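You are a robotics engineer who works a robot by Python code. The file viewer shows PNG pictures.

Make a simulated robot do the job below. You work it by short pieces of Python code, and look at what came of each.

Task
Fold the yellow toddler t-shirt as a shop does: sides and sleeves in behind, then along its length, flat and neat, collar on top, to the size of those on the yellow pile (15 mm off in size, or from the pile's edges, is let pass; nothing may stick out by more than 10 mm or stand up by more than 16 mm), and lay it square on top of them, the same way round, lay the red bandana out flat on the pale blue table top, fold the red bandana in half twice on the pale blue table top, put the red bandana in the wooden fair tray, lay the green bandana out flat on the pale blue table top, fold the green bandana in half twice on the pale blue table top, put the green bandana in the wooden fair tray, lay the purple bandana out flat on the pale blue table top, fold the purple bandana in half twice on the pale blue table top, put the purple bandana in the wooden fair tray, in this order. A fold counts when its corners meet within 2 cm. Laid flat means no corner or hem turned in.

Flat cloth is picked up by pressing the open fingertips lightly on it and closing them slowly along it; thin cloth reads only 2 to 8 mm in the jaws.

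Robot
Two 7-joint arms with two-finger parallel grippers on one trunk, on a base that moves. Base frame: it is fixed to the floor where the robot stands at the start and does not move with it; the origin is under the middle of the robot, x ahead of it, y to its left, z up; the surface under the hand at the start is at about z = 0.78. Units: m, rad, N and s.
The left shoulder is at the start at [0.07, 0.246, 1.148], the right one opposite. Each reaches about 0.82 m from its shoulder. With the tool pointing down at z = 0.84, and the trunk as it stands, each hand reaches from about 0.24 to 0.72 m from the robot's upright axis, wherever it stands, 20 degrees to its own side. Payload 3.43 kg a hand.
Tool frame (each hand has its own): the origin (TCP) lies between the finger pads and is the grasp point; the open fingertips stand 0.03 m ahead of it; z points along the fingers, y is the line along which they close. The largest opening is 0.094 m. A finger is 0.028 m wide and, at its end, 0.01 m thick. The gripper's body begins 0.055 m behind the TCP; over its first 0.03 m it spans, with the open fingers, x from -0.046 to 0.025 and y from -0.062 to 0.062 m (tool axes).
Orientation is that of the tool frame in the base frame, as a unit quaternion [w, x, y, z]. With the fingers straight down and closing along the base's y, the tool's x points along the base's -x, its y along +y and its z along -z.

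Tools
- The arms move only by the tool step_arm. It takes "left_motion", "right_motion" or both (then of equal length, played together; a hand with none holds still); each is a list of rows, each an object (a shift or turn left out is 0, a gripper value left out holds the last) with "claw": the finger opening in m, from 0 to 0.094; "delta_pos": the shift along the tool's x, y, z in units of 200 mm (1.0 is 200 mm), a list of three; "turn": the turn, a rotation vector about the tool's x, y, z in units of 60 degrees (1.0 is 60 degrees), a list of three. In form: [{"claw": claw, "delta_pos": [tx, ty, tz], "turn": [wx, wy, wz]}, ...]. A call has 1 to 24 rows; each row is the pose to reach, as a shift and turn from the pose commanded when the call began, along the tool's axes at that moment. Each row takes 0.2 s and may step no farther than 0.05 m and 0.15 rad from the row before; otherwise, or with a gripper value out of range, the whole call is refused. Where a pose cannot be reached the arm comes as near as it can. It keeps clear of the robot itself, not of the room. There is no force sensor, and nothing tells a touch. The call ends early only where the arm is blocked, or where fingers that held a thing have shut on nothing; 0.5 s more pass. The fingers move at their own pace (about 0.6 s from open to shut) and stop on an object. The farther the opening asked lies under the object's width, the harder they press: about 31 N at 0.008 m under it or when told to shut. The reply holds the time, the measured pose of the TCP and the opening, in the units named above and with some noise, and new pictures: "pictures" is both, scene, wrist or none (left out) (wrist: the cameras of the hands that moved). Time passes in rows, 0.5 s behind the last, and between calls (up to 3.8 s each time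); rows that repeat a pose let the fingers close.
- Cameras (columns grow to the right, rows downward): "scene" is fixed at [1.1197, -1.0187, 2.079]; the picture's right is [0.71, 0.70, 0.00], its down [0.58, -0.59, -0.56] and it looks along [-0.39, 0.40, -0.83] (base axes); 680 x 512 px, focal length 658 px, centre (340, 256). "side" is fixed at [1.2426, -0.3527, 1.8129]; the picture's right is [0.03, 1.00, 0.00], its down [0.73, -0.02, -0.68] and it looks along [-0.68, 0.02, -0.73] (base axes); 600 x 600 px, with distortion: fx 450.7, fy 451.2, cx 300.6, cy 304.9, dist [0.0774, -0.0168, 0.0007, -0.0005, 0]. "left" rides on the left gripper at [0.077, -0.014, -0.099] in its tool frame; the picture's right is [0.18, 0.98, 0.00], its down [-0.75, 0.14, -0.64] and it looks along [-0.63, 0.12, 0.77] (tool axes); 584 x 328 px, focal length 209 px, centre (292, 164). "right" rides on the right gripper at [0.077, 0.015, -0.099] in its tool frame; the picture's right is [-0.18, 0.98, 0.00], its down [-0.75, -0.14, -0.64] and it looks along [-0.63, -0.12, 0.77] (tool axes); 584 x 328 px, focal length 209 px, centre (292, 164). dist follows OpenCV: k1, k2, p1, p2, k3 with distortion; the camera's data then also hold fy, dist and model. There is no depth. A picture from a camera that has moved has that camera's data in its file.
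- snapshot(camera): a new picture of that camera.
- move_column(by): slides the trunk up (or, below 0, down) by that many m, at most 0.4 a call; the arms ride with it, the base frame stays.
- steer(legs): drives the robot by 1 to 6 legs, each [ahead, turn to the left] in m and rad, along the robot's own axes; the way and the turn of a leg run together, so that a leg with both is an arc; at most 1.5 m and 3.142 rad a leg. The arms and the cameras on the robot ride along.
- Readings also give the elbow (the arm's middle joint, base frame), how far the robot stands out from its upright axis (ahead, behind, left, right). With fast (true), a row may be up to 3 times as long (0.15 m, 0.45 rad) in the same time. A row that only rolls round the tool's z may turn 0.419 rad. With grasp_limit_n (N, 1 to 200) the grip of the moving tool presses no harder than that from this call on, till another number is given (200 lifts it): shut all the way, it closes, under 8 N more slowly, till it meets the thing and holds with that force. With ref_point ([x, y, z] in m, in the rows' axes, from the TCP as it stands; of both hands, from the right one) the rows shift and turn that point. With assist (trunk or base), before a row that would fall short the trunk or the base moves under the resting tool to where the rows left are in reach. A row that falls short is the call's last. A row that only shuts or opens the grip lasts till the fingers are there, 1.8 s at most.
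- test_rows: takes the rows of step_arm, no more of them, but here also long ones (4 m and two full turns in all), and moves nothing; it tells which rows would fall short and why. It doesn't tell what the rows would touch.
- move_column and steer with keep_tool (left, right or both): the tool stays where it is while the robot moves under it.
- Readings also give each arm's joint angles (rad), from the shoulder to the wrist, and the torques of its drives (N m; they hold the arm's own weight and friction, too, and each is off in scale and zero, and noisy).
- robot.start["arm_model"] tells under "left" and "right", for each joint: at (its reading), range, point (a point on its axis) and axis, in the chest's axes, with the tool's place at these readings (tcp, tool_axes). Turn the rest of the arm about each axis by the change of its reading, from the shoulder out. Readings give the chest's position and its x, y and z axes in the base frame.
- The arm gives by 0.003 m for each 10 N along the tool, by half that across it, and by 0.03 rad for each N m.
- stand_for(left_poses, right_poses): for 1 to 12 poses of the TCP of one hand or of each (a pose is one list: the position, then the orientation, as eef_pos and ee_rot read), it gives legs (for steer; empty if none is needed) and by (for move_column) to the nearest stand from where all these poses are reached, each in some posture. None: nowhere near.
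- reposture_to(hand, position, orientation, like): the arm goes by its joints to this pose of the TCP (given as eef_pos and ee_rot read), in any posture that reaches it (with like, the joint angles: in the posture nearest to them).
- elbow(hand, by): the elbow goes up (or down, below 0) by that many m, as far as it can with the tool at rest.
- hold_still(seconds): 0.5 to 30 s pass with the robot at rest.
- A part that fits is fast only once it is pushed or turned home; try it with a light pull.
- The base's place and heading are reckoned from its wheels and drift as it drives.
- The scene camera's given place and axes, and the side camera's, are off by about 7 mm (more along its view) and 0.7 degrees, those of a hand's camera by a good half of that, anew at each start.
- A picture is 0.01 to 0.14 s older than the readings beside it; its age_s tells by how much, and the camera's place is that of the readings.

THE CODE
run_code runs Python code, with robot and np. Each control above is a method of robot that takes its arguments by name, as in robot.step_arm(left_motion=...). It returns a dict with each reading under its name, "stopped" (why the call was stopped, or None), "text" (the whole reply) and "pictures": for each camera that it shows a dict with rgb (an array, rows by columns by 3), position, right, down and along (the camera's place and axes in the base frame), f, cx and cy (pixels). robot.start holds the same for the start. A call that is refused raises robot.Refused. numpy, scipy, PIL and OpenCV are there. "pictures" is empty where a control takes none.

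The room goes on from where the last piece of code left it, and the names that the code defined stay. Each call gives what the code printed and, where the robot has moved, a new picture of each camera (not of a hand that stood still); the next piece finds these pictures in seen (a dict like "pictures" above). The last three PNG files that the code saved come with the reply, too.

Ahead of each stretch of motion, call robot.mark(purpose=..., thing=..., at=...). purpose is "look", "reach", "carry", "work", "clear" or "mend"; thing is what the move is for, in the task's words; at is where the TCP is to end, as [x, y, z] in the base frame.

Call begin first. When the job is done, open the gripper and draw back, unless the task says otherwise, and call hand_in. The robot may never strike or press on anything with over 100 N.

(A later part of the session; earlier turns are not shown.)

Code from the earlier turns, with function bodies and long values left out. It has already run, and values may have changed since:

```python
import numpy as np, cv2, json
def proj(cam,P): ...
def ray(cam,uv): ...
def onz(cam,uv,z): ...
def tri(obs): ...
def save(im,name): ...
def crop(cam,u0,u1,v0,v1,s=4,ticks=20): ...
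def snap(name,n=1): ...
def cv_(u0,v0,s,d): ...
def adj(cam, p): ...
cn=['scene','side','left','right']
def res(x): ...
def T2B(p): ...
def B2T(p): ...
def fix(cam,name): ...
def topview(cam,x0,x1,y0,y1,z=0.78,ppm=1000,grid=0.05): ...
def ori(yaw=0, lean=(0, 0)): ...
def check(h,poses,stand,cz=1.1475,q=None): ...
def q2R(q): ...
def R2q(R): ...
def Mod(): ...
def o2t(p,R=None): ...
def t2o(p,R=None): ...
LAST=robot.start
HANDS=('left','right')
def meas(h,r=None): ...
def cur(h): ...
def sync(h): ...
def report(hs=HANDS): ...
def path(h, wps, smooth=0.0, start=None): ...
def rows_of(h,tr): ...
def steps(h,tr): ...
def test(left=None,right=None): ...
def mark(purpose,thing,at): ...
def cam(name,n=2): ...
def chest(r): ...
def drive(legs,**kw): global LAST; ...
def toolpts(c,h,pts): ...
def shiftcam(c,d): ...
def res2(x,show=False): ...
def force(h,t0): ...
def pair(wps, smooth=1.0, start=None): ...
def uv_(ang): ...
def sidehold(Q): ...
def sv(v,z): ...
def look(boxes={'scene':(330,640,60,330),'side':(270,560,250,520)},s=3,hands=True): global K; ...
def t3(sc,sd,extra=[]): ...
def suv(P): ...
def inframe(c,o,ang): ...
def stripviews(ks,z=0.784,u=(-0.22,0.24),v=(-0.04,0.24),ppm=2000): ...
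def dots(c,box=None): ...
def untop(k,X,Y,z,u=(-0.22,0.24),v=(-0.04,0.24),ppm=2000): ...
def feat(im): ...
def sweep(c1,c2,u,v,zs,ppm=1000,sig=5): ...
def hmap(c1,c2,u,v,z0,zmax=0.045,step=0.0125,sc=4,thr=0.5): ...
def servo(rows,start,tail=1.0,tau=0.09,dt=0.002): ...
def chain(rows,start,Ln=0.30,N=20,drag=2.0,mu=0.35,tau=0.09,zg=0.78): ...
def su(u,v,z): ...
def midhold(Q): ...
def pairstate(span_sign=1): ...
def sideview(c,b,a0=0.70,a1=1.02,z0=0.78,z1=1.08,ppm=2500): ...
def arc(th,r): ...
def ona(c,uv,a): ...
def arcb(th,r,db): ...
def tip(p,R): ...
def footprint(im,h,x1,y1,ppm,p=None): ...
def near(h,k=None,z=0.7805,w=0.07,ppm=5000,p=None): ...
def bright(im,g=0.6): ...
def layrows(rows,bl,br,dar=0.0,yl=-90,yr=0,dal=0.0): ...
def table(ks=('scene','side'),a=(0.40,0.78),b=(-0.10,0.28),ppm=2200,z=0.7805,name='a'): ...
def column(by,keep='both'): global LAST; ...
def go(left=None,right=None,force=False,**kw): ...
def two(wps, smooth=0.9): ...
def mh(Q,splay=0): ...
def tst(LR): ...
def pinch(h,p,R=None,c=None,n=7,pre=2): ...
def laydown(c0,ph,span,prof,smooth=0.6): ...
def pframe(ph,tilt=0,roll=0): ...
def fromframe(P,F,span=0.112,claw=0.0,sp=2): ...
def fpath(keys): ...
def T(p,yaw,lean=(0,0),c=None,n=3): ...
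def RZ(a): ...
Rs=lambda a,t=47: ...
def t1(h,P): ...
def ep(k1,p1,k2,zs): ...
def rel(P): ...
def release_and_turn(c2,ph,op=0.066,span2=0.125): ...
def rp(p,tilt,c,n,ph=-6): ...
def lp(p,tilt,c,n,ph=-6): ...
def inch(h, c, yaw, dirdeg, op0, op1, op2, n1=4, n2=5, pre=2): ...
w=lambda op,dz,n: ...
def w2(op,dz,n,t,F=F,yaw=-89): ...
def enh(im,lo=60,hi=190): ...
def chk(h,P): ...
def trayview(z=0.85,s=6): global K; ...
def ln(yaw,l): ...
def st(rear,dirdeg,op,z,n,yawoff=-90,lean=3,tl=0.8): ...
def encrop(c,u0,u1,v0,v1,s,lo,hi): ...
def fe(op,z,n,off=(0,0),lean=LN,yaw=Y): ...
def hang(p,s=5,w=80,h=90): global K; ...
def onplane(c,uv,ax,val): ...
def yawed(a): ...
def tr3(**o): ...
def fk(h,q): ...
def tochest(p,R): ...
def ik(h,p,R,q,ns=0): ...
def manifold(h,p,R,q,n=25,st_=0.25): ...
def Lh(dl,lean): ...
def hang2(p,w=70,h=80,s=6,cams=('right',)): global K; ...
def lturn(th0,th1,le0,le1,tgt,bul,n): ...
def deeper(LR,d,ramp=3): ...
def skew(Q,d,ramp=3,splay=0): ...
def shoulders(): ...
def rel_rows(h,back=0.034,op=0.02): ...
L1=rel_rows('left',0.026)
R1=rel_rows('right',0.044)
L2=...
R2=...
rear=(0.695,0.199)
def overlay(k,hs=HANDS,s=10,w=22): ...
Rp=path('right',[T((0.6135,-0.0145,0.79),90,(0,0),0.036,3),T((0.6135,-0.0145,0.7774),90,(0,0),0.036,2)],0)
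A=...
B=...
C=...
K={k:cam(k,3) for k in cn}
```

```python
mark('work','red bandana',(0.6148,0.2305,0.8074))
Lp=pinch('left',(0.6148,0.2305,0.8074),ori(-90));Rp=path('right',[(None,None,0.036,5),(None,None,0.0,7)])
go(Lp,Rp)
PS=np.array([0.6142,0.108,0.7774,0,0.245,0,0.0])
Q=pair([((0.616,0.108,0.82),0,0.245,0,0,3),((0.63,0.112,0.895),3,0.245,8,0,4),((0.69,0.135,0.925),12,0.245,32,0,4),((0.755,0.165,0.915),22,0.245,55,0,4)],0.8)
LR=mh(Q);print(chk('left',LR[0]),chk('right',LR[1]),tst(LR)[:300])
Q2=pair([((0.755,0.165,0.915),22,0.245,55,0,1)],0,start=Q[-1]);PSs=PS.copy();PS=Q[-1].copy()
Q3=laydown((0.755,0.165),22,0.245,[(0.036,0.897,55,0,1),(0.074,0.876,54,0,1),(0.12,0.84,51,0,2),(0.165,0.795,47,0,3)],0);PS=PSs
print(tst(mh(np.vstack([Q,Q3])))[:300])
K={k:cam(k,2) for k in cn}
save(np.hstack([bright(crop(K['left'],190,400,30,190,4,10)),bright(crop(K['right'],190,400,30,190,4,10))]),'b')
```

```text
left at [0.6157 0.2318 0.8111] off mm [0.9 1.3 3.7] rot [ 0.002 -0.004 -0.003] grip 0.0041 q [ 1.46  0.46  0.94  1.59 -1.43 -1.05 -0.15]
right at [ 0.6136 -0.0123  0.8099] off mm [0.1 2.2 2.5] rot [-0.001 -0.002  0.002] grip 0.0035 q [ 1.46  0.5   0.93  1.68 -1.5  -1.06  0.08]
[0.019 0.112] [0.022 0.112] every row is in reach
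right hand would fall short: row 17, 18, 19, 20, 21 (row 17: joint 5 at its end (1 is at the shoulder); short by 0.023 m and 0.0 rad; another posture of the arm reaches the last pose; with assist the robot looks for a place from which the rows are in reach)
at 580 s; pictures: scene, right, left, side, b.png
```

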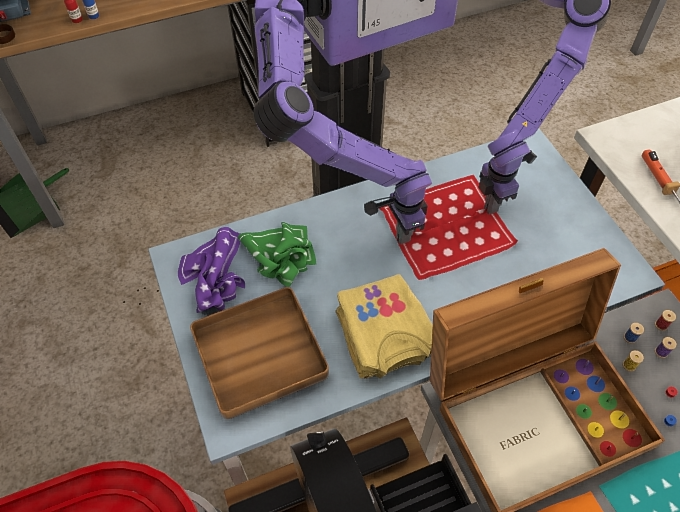

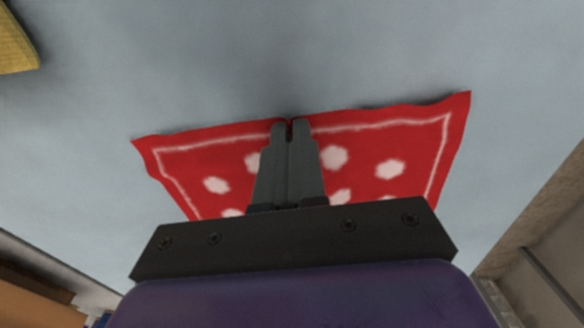

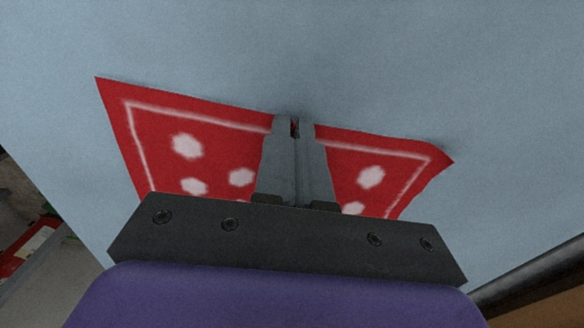

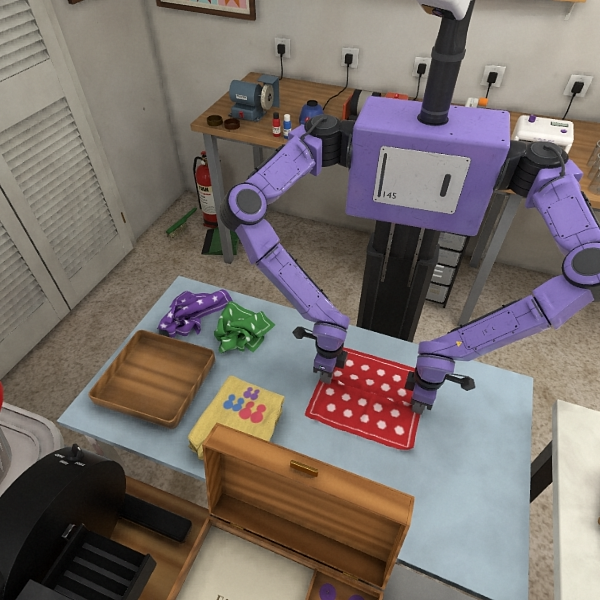

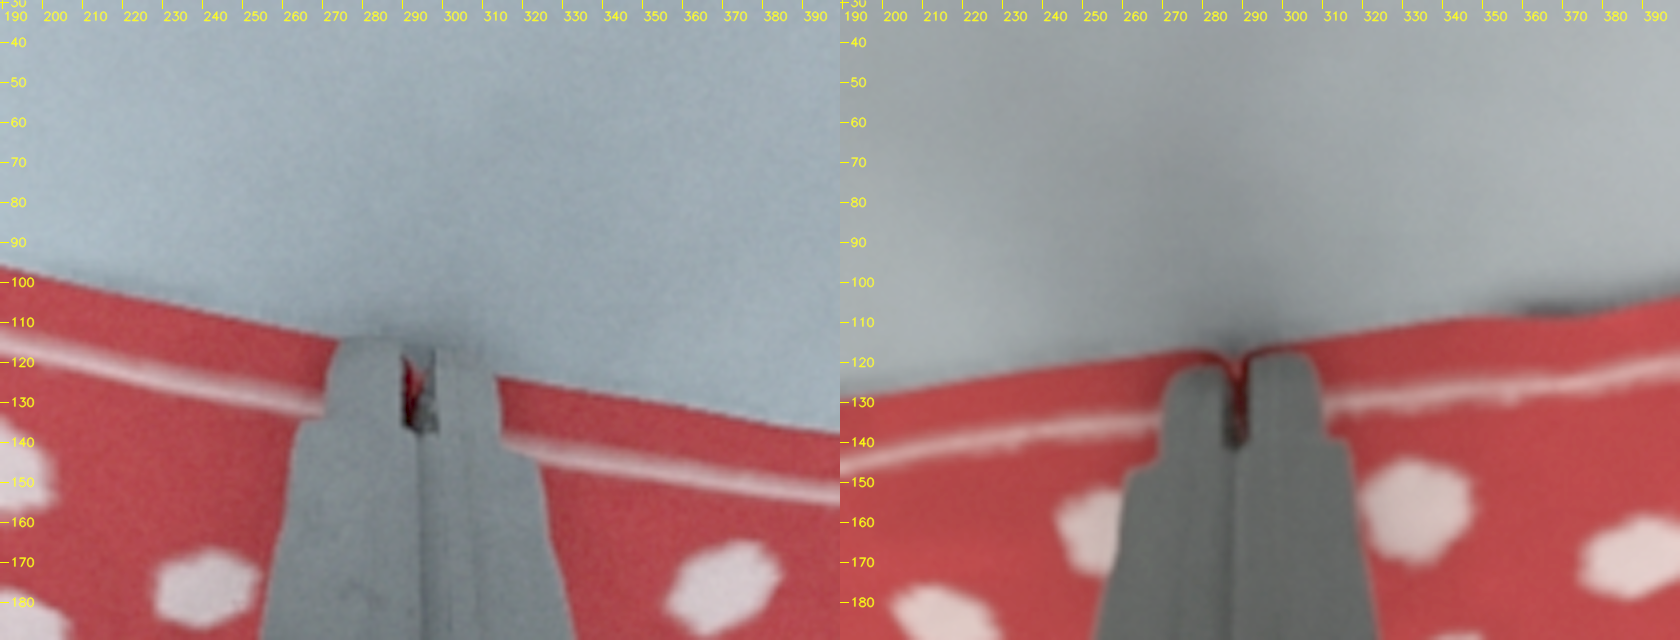

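```python
table(a=(0.46,0.78),b=(-0.06,0.28),ppm=2500)
def fold1path(c,ph,tl,start,end=47,send=0.165):
    sp=start[4];p0=np.array(start[:2]);c=np.array(c)
    Q=pair([((*(p0+0.02*(c-p0)),0.82),start[3],sp,0,0,3),((*(p0+0.12*(c-p0)),0.895),start[3]+0.12*(ph-start[3]),sp,8,0,4),((*(p0+0.55*(c-p0)),0.925),start[3]+0.55*(ph-start[3]),sp,0.58*tl,0,4),((*c,0.915),ph,sp,tl,0,4)],0.8,start=start)
    u,v=uv_(ph);c0=np.array([*c,0.0])
    Q3=pair([(c0-u*s+[0,0,z],ph,sp,t,0,n) for s,z,t,n in[(0.036,0.897,tl,1),(0.074,0.876,tl-0.15*(tl-end),1),(0.12,0.84,(tl+end)/2,2),(send,0.795,end,3)]],0,start=Q[-1])
    return Q,Q3
for c,ph,tl in[((0.755,0.165),22,47),((0.755,0.15),14,50),((0.755,0.13),8,55),((0.78,0.165),20,50),((0.755,0.22),20,50),((0.755,0.08),-14,50),((0.755,0.10),0,55)]:
    Qa,Qb=fold1path(c,ph,tl,PS);print(c,ph,tl,tst(mh(np.vstack([Qa,Qb])))[:150])
```

```text
(0.755, 0.165) 22 47 right hand would fall short: row 20 (row 20: joint 5 at its end (1 is at the shoulder); short by 0.015 m and 0.0 rad; another posture of the arm reach
(0.755, 0.15) 14 50 every row is in reach
(0.755, 0.13) 8 55 every row is in reach
(0.78, 0.165) 20 50 every row is in reach
(0.755, 0.22) 20 50 every row is in reach
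(0.755, 0.08) -14 50 left hand would fall short: row 20, 21, 22 (row 20: joint 3, 5 at its end (1 is at the shoulder); short by 0.021 m and 0.0 rad; another posture of the
(0.755, 0.1) 0 55 every row is in reach
at 580 s; pictures: scene, side, a.png
```

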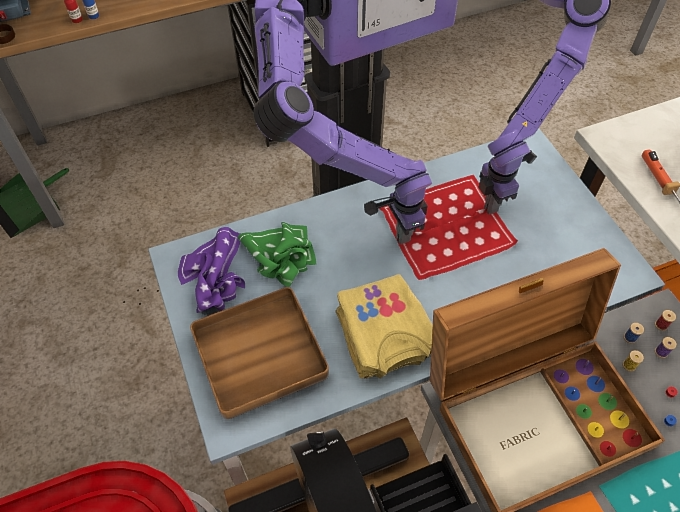

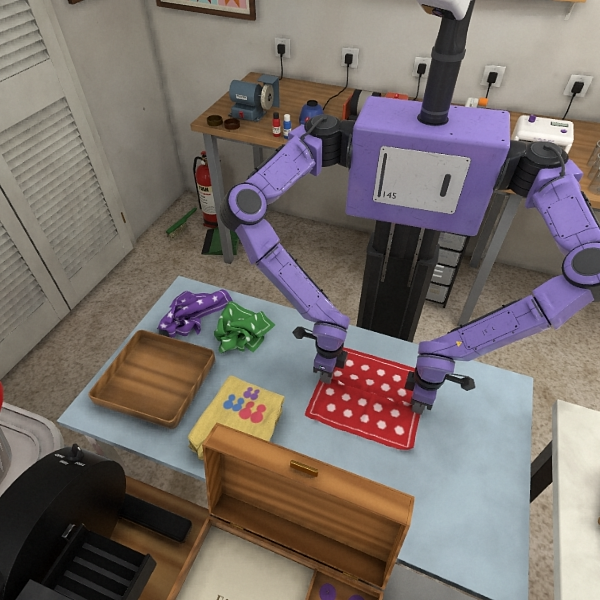

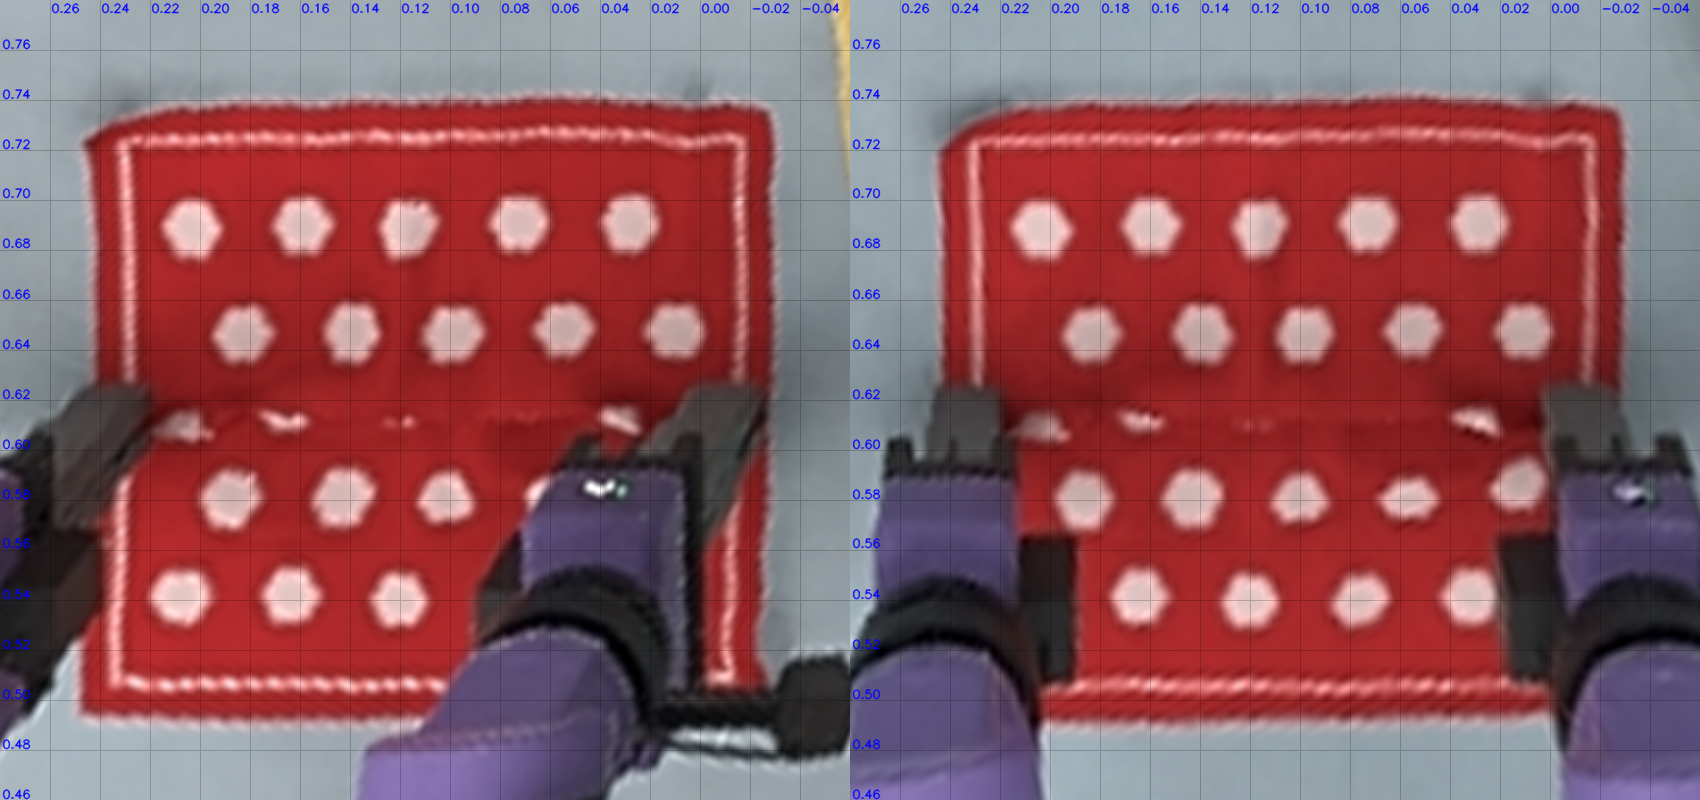

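```python
c1=(0.76,0.19);ph1=18
Qa,Qb=fold1path(c1,ph1,52,PS)
PSs=PS.copy();PS=Qb[-1].copy();u,v=uv_(ph1);c2=PS[:2]+0.053*u[:2]
Qc=release_and_turn(c2,ph1,span2=0.1126);PS=PSs
Qall=np.vstack([np.c_[Qa[3::4],np.zeros(len(Qa[3::4]))],np.c_[Qb,np.zeros(len(Qb))],Qc[5::2],Qc[-1:]]);print(len(Qall),c2,tst(mh(Qall))[:400])
LR=mh(Qa);mark('work','red bandana',LR[1][-1][0]);go(*LR);PS=Qa[-1].copy()
hang2([*c1,0.86],w=85,h=70,s=5,cams=('left','right'))
```

```text
21 [0.65348167 0.1553901 ] every row is in reach
left at [0.7016 0.2999 0.9325] off mm [ 2.   0.7 -1. ] rot [ 0.005  0.    -0.008] grip 0.002 q [ 1.62  0.64  0.87  1.95 -2.39 -1.45  0.95]
right at [0.7759 0.0683 0.9324] off mm [ 0.6  2.1 -1.1] rot [-0.005 -0.004  0.005] grip 0.002 q [ 1.52  0.45  1.01  1.67 -2.58 -0.97  0.47]
at 585 s; pictures: scene, right, left, side, a.png, b.png
```

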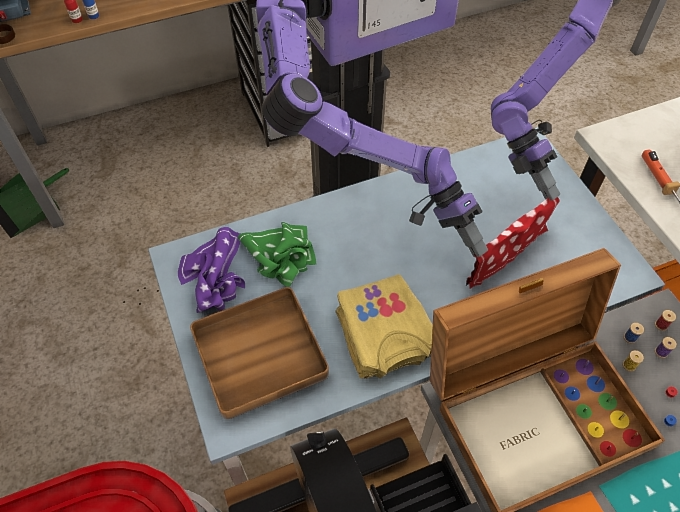

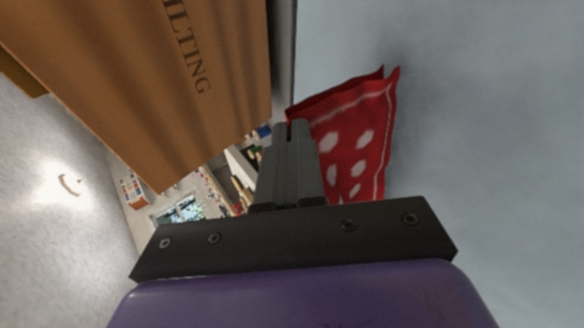

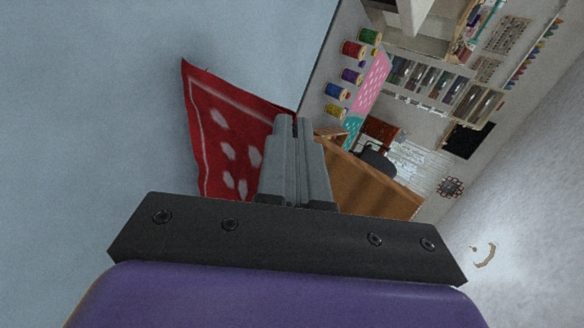

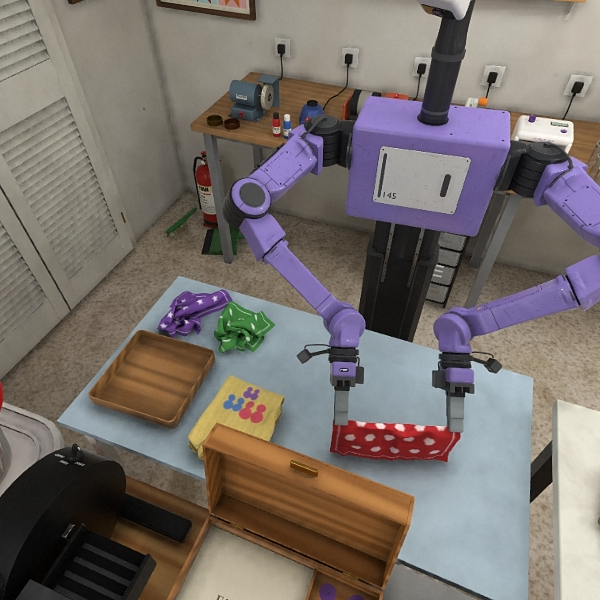

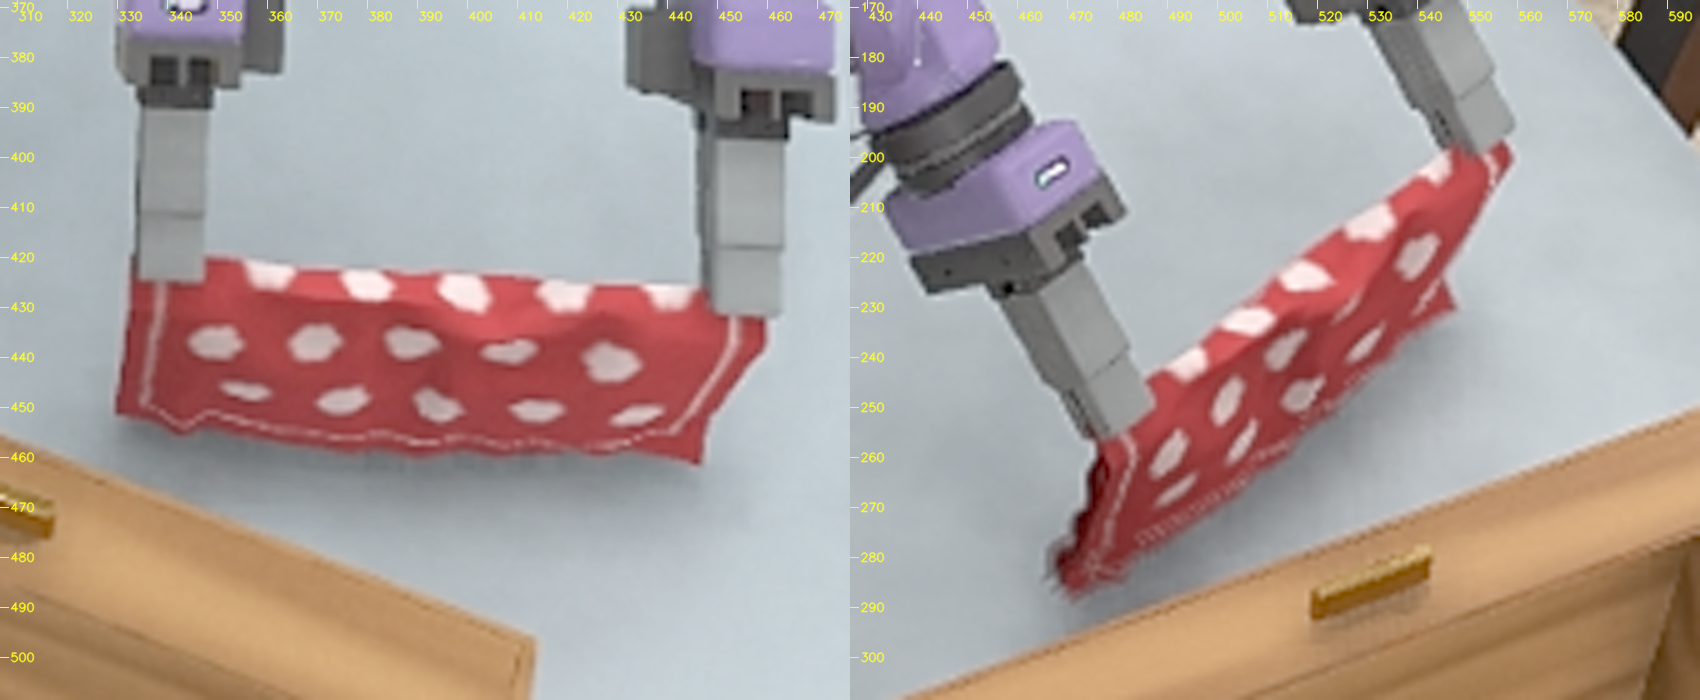

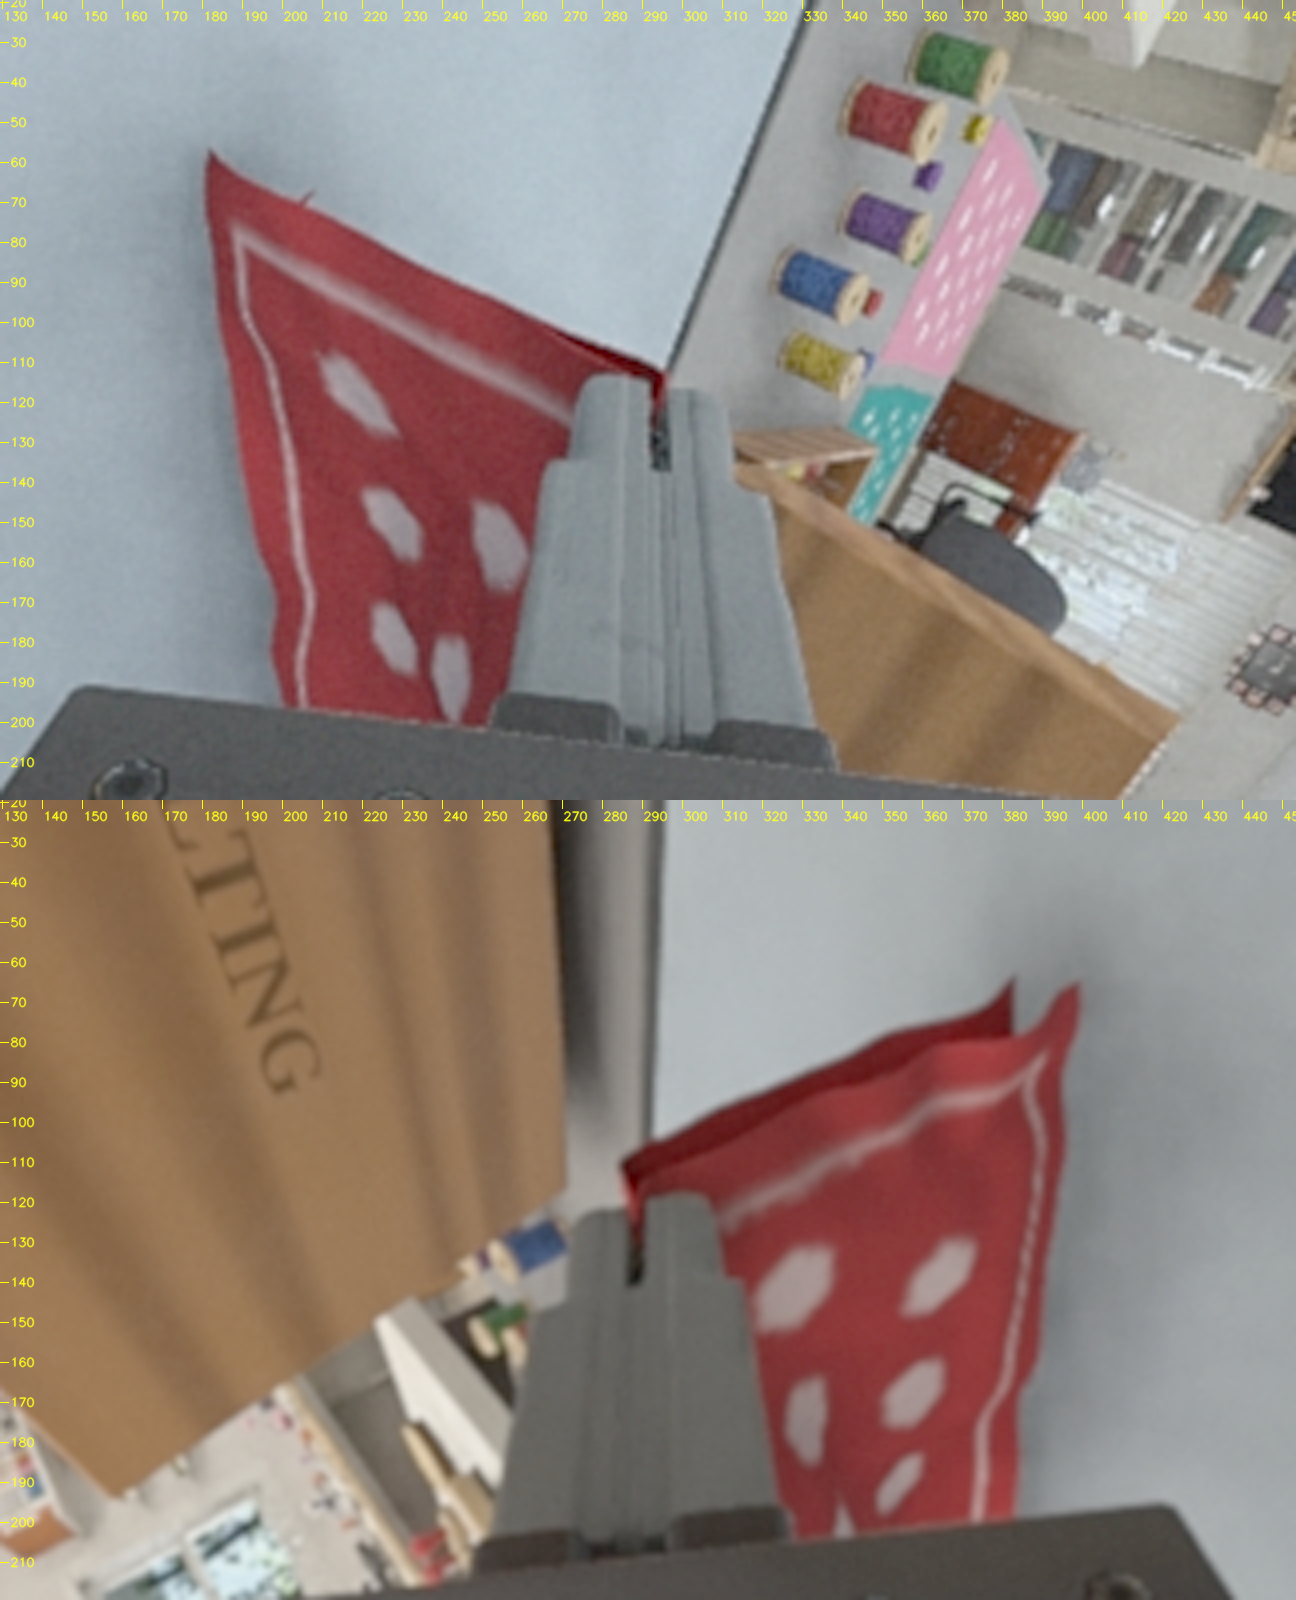

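```python
LR=mh(Qb);print(chk('left',LR[0]),chk('right',LR[1]));mark('work','red bandana',LR[1][-1][0]);go(*LR);PS=Qb[-1].copy()
K={k:cam(k,3) for k in cn}
table(a=(0.52,0.80),b=(-0.02,0.33),ppm=2500)
save(np.vstack([bright(crop(K['left'],250,430,60,200,6,10)),bright(crop(K['right'],160,340,50,190,6,10))]),'b')
```

```text
[0.043 0.015] [0.043 0.015]
left at [0.5455 0.2505 0.8144] off mm [ 1.2  1.8 -1.1] rot [ 0.004  0.006 -0.009] grip 0.002 q [ 1.25  0.49  0.79  2.01 -2.47 -1.8   1.37]
right at [0.6212 0.0169 0.8138] off mm [ 1.2  1.2 -1.7] rot [-0.005 -0.007  0.003] grip 0.002 q [ 1.31  0.52  0.81  1.9  -2.86 -1.25  0.86]
at 587 s; pictures: scene, right, left, side, a.png, b.png
```

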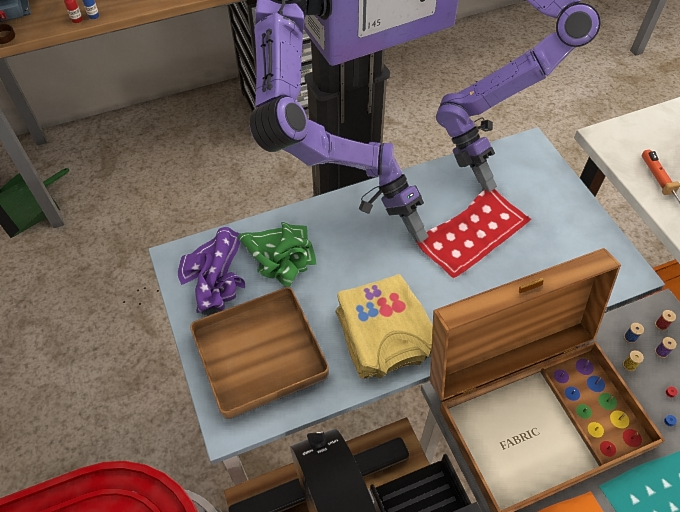

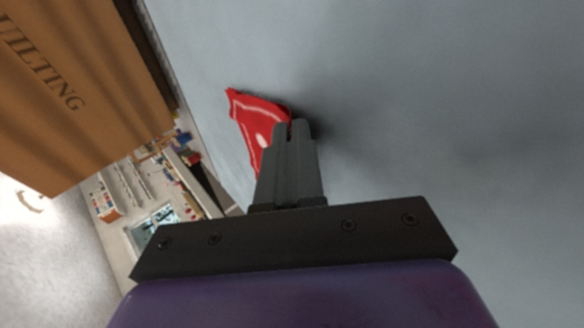

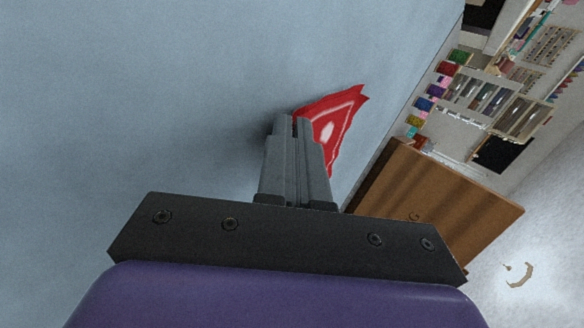

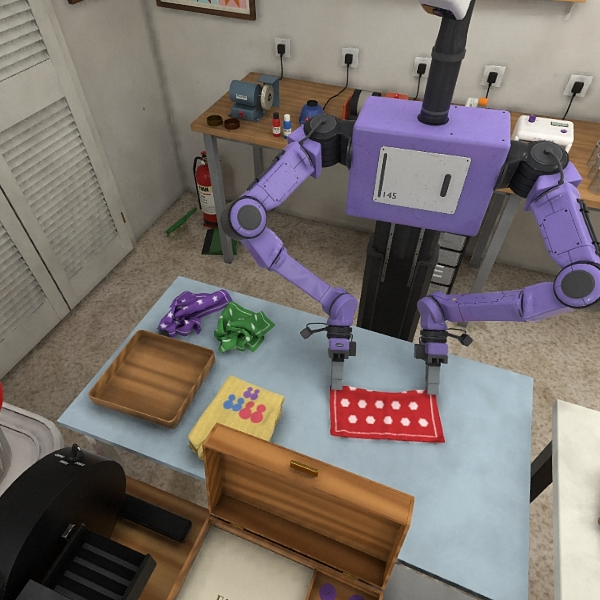

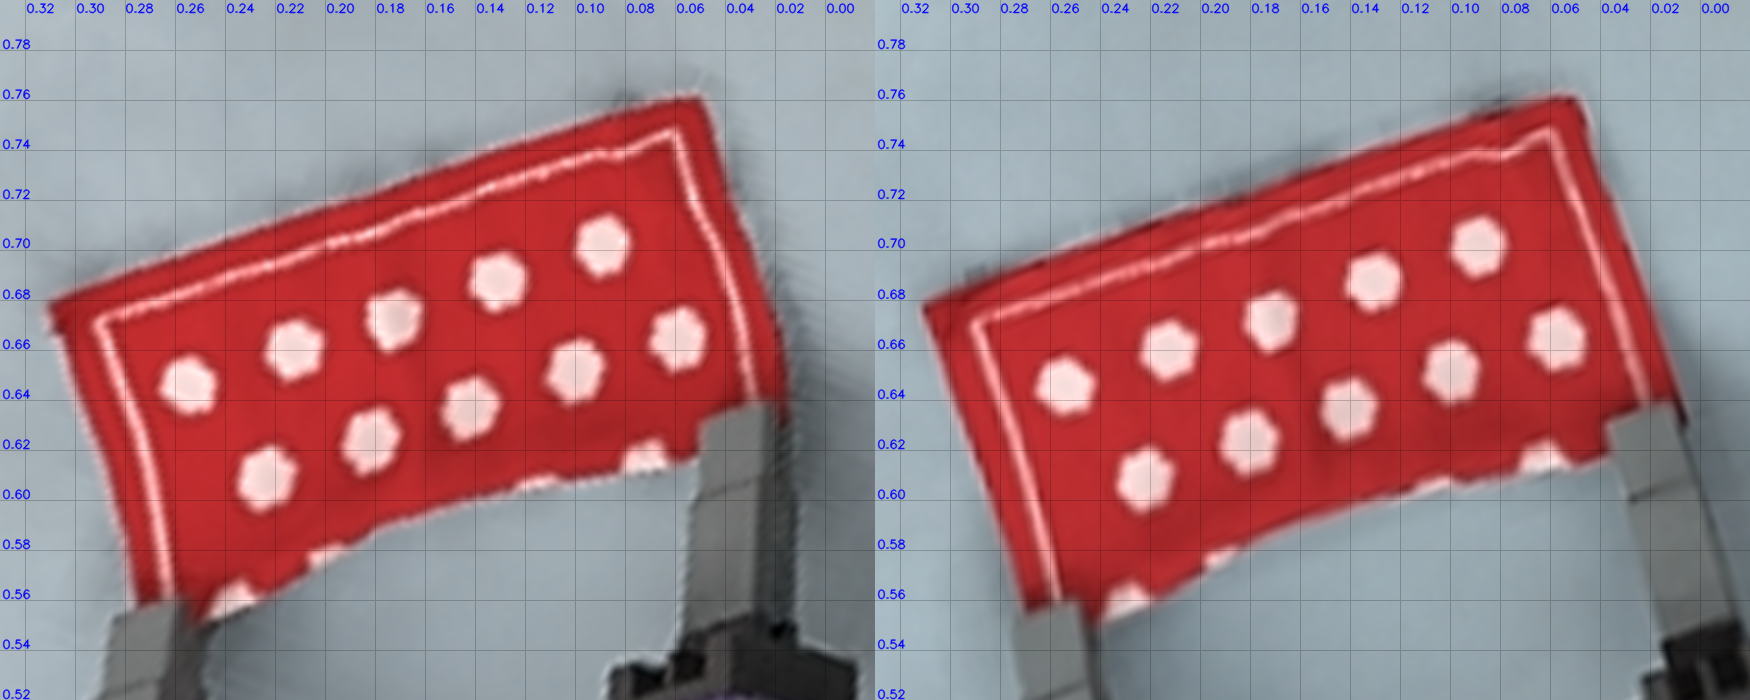

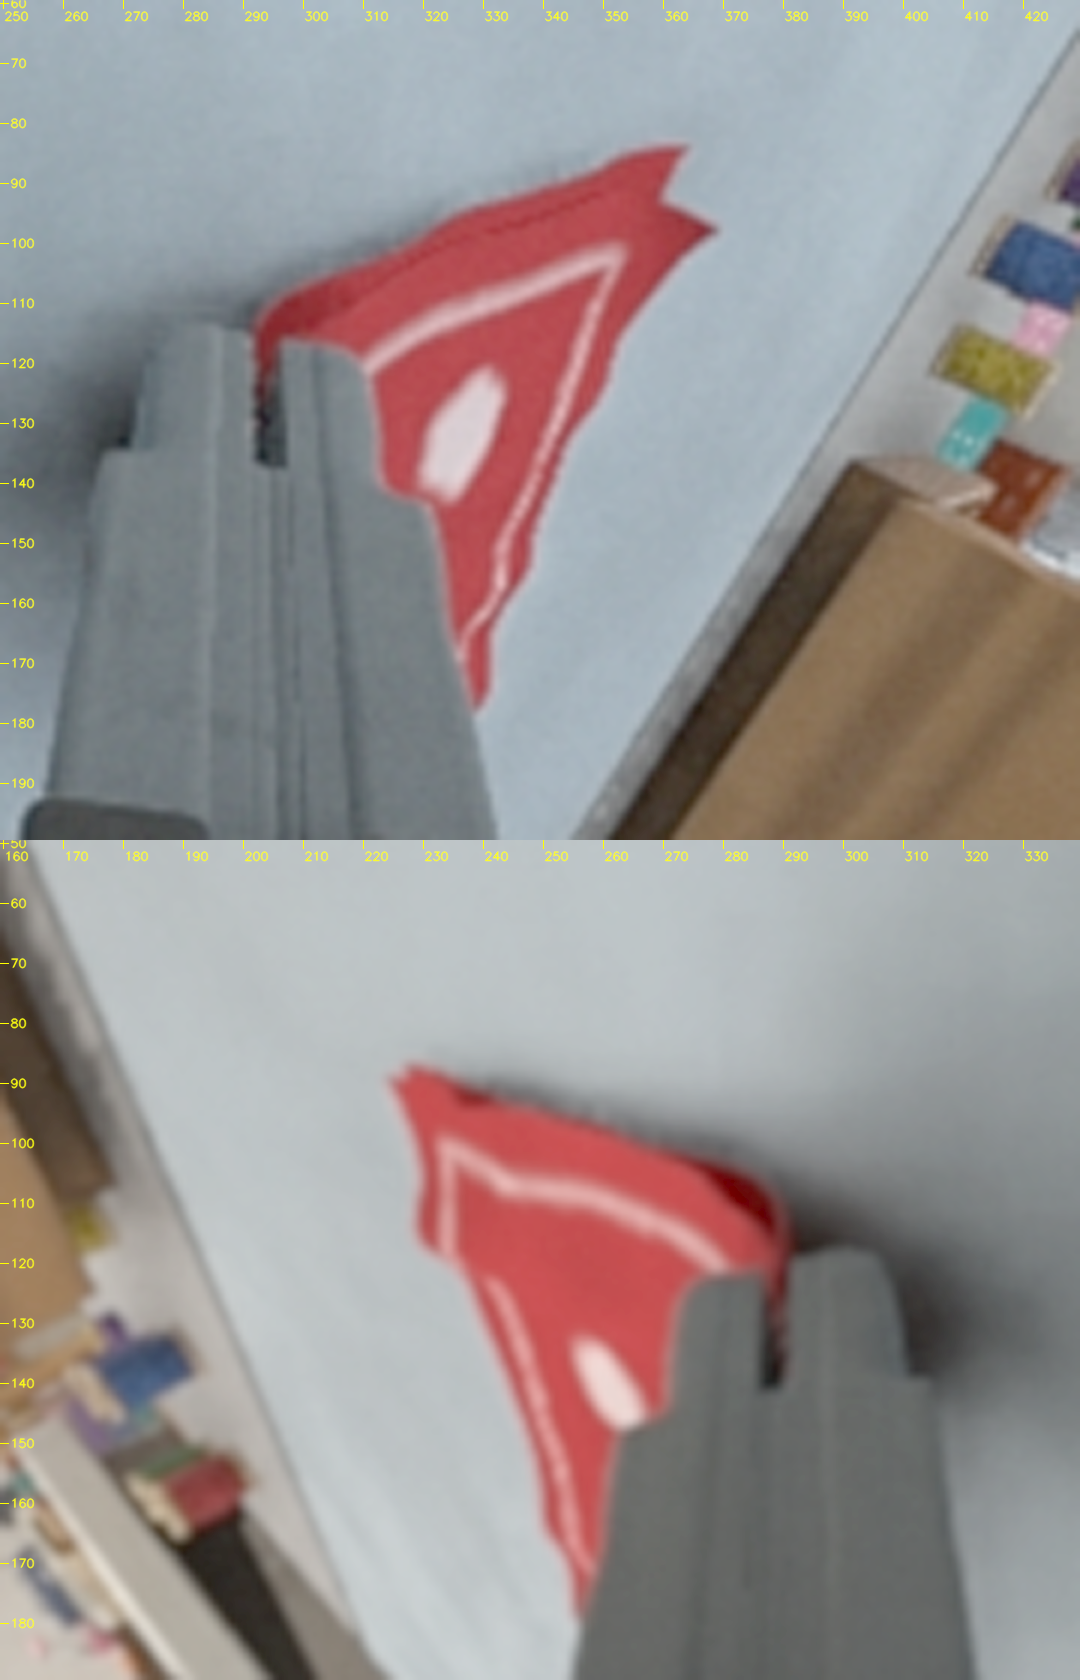

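```python
c2=(0.657,0.159)
Q=release_and_turn(c2,ph1,span2=0.118);Q[-9:,2]-=np.linspace(0,0.016,9)
LR=mh(Q);print(chk('left',LR[0]),chk('right',LR[1]))
mark('reach','red bandana',LR[1][-1][0]);go(*LR);PS=Q[-1][:7].copy()
K={k:cam(k,3) for k in cn}
def rotview(c,centre,ph,w,h,z=0.782,ppm=3000,grid=0.02):
    # top view whose up is direction ph about centre; w half width (along v), h half height (along u)
    u,v=uv_(ph);H=int(2*h*ppm);W=int(2*w*ppm);xs=h-(np.arange(H)+.5)/ppm;ys=w-(np.arange(W)+.5)/ppm
    X,Y_=np.meshgrid(xs,ys,indexing='ij');P_=np.array([centre[0],centre[1],z])+X[...,None]*u+Y_[...,None]*v
    uv=(proj(c,P_)-0.5).astype(np.float32);uv[((P_-c['position'])@c['along'])<0.01]=-100
    im=cv2.remap(np.ascontiguousarray(c['rgb']),uv[...,0],uv[...,1],cv2.INTER_CUBIC);ov=im.copy()
    gx=np.arange(-np.floor(h/grid),np.floor(h/grid)+1)*grid;gy=np.arange(-np.floor(w/grid),np.floor(w/grid)+1)*grid
    for x in gx: r=int(round((h-x)*ppm));cv2.line(ov,(0,r),(W,r),(0,0,0),1)
    for y in gy: q=int(round((w-y)*ppm));cv2.line(ov,(q,0),(q,H),(0,0,0),1)
    im=cv2.addWeighted(ov,0.25,im,0.75,0)
    for x in gx: cv2.putText(im,'%d'%round(x*1e3),(2,int((h-x)*ppm)-2),0,0.45,(0,0,255),1,cv2.LINE_AA)
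    for y in gy: cv2.putText(im,'%d'%round(y*1e3),(int((w-y)*ppm)+1,12),0,0.45,(0,0,255),1,cv2.LINE_AA)
    return im
def rv4(c,ph,w=0.15,h=0.085,z=0.783,ppm=2900,name='a'):
    im=[rotview(K[k],c,ph,w,h,z,ppm) for k in cn];save(np.vstack([np.hstack(im[:2]),np.hstack(im[2:])]),name)
rv4(c2,ph1)
```

```text
[0.018 0.119] [0.014 0.119]
left at [0.715  0.1785 0.8502] off mm [ 1.4  1.1 -1.8] rot [ 0.003  0.002 -0.006] grip 0.0658 q [ 1.36  0.22  1.2   1.12 -1.19 -1.32 -1.61]
right at [0.601  0.1427 0.8497] off mm [ 0.6  2.1 -2.3] rot [-0.006 -0.005 -0.004] grip 0.0667 q [ 1.43  0.11  1.09  1.48 -1.36 -1.25  1.55]
at 593 s; pictures: scene, right, left, side, a.png
```

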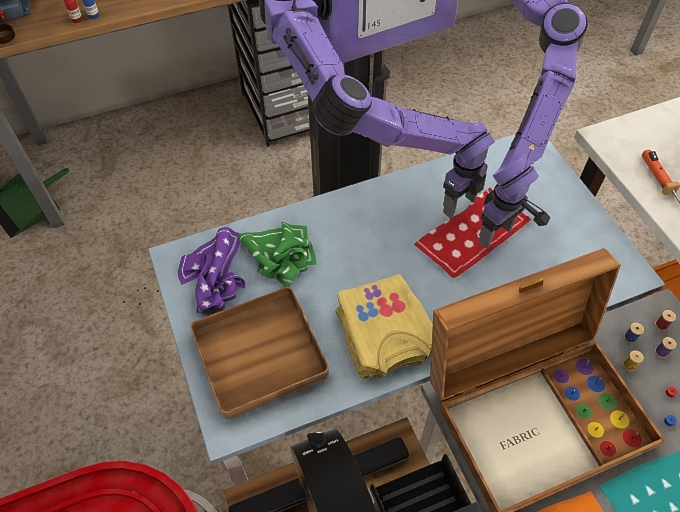

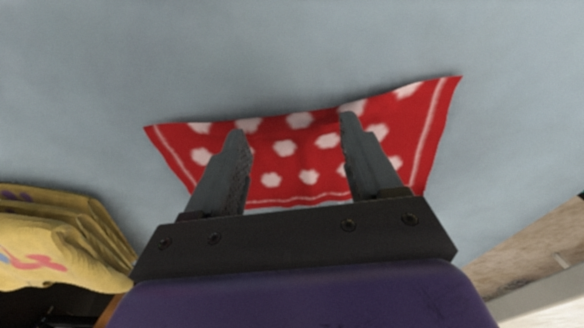

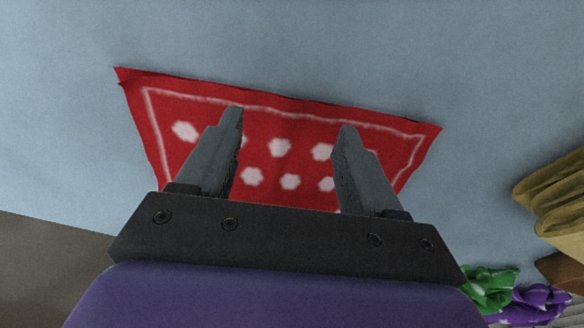

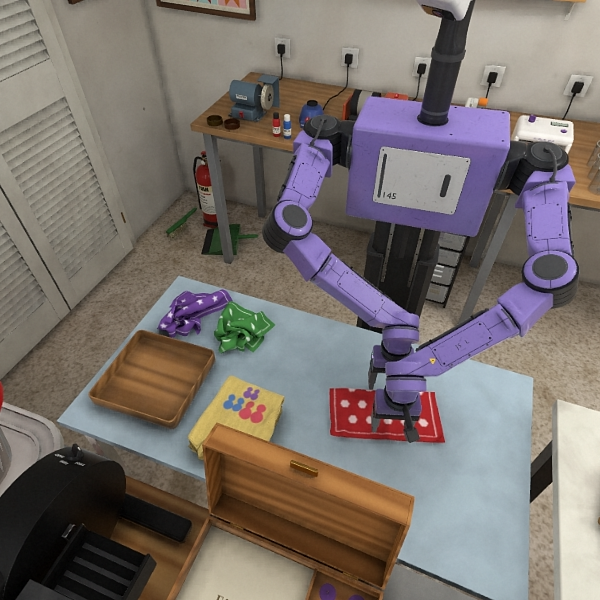

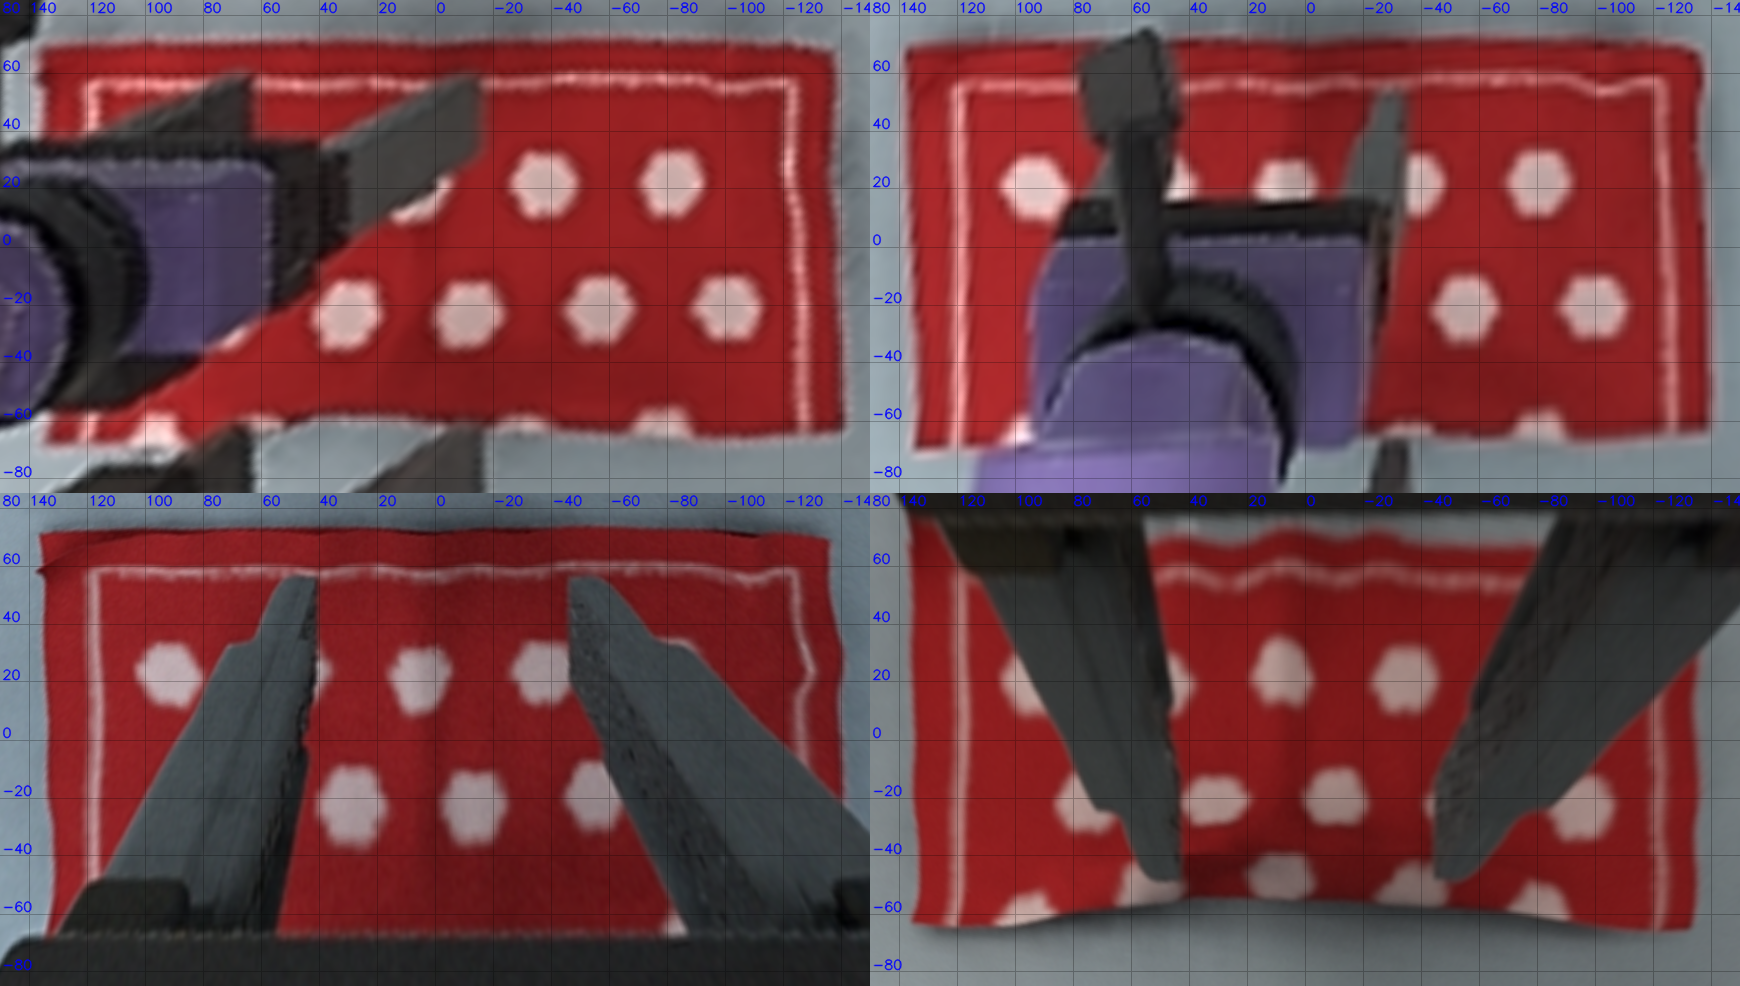

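```python
u,v=uv_(ph1);c2=np.array([0.657,0.159])+0.004*u[:2]-0.0017*v[:2];ph2=ph1-90
mark('work','red bandana',(*c2,0.808))
def pinch2(c2,ph2,sp=0.1126):
    global PS
    Q=pair([((*c2,0.797),ph2,sp,0,0.066,2),((*c2,0.7782),ph2,sp,0,0.066,3),((*c2,0.7782),ph2,sp,0,0.066,1),((*c2,0.7782),ph2,sp,0,0.0,12)],0)
    Lp,Rp=mh(Q,0.5);go(Lp,Rp);PS=Q[-1].copy()
pinch2(c2,ph2)
K={k:cam(k,2) for k in cn}
rv4(c2,ph1)
save(np.hstack([bright(crop(K['left'],190,400,60,190,4,10)),bright(crop(K['right'],190,400,60,190,4,10))]),'b')
def fold2path(c,ph,tl,start,end=47,send=0.158):
    sp=start[4];p0=np.array(start[:2]);c=np.array(c);a0=start[3]
    Q=pair([((*p0,0.82),a0,sp,0,0,3),((*(p0+0.05*(c-p0)),0.885),a0+0.06*(ph-a0),sp,0,0,4),((*(p0+0.45*(c-p0)),0.91),a0+0.55*(ph-a0),sp,10,0,5),((*(p0+0.8*(c-p0)),0.912),a0+0.9*(ph-a0),sp,0.6*tl,0,5),((*c,0.905),ph,sp,tl,0,3)],0.8,start=start)
    u,v=uv_(ph);c0=np.array([*c,0.0])
    Q3=pair([(c0-u*s+[0,0,z],ph,sp,t,0,n) for s,z,t,n in[(0.036,0.887,tl,1),(0.074,0.866,tl-0.15*(tl-end),1),(0.118,0.835,(tl+end)/2,2),(send,0.797,end,3)]],0,start=Q[-1])
    return Q,Q3
for c,ph,tl in[((0.75,0.09),0,52),((0.76,0.10),0,55),((0.76,0.10),-8,52),((0.77,0.09),0,60)]:
    Qa,Qb=fold2path(c,ph,tl,PS);LR=mh(np.vstack([Qa,Qb]),0.5);idx=np.linspace(0,len(LR[0])-1,24).astype(int);print(c,ph,tl,chk('left',LR[0]),tst(([LR[0][i] for i in idx],[LR[1][i] for i in idx]))[:150])
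```

```text
left at [0.7163 0.1766 0.8116] off mm [1.2 0.5 3.4] rot [ 0.003 -0.004 -0.002] grip 0.009 q [ 1.29  0.15  1.17  0.99 -1.22 -1.24 -1.68]
right at [0.608  0.1429 0.8101] off mm [0.5 1.7 1.9] rot [-0.    -0.004  0.004] grip 0.0064 q [ 1.33  0.07  1.08  1.33 -1.39 -1.2   1.45]
(0.75, 0.09) 0 52 [0.043 0.128] every row is in reach
(0.76, 0.1) 0 55 [0.043 0.135] every row is in reach
(0.76, 0.1) -8 52 [0.043 0.127] every row is in reach
(0.77, 0.09) 0 60 [0.043 0.146] every row is in reach
at 604 s; pictures: scene, right, left, side, a.png, b.png
```

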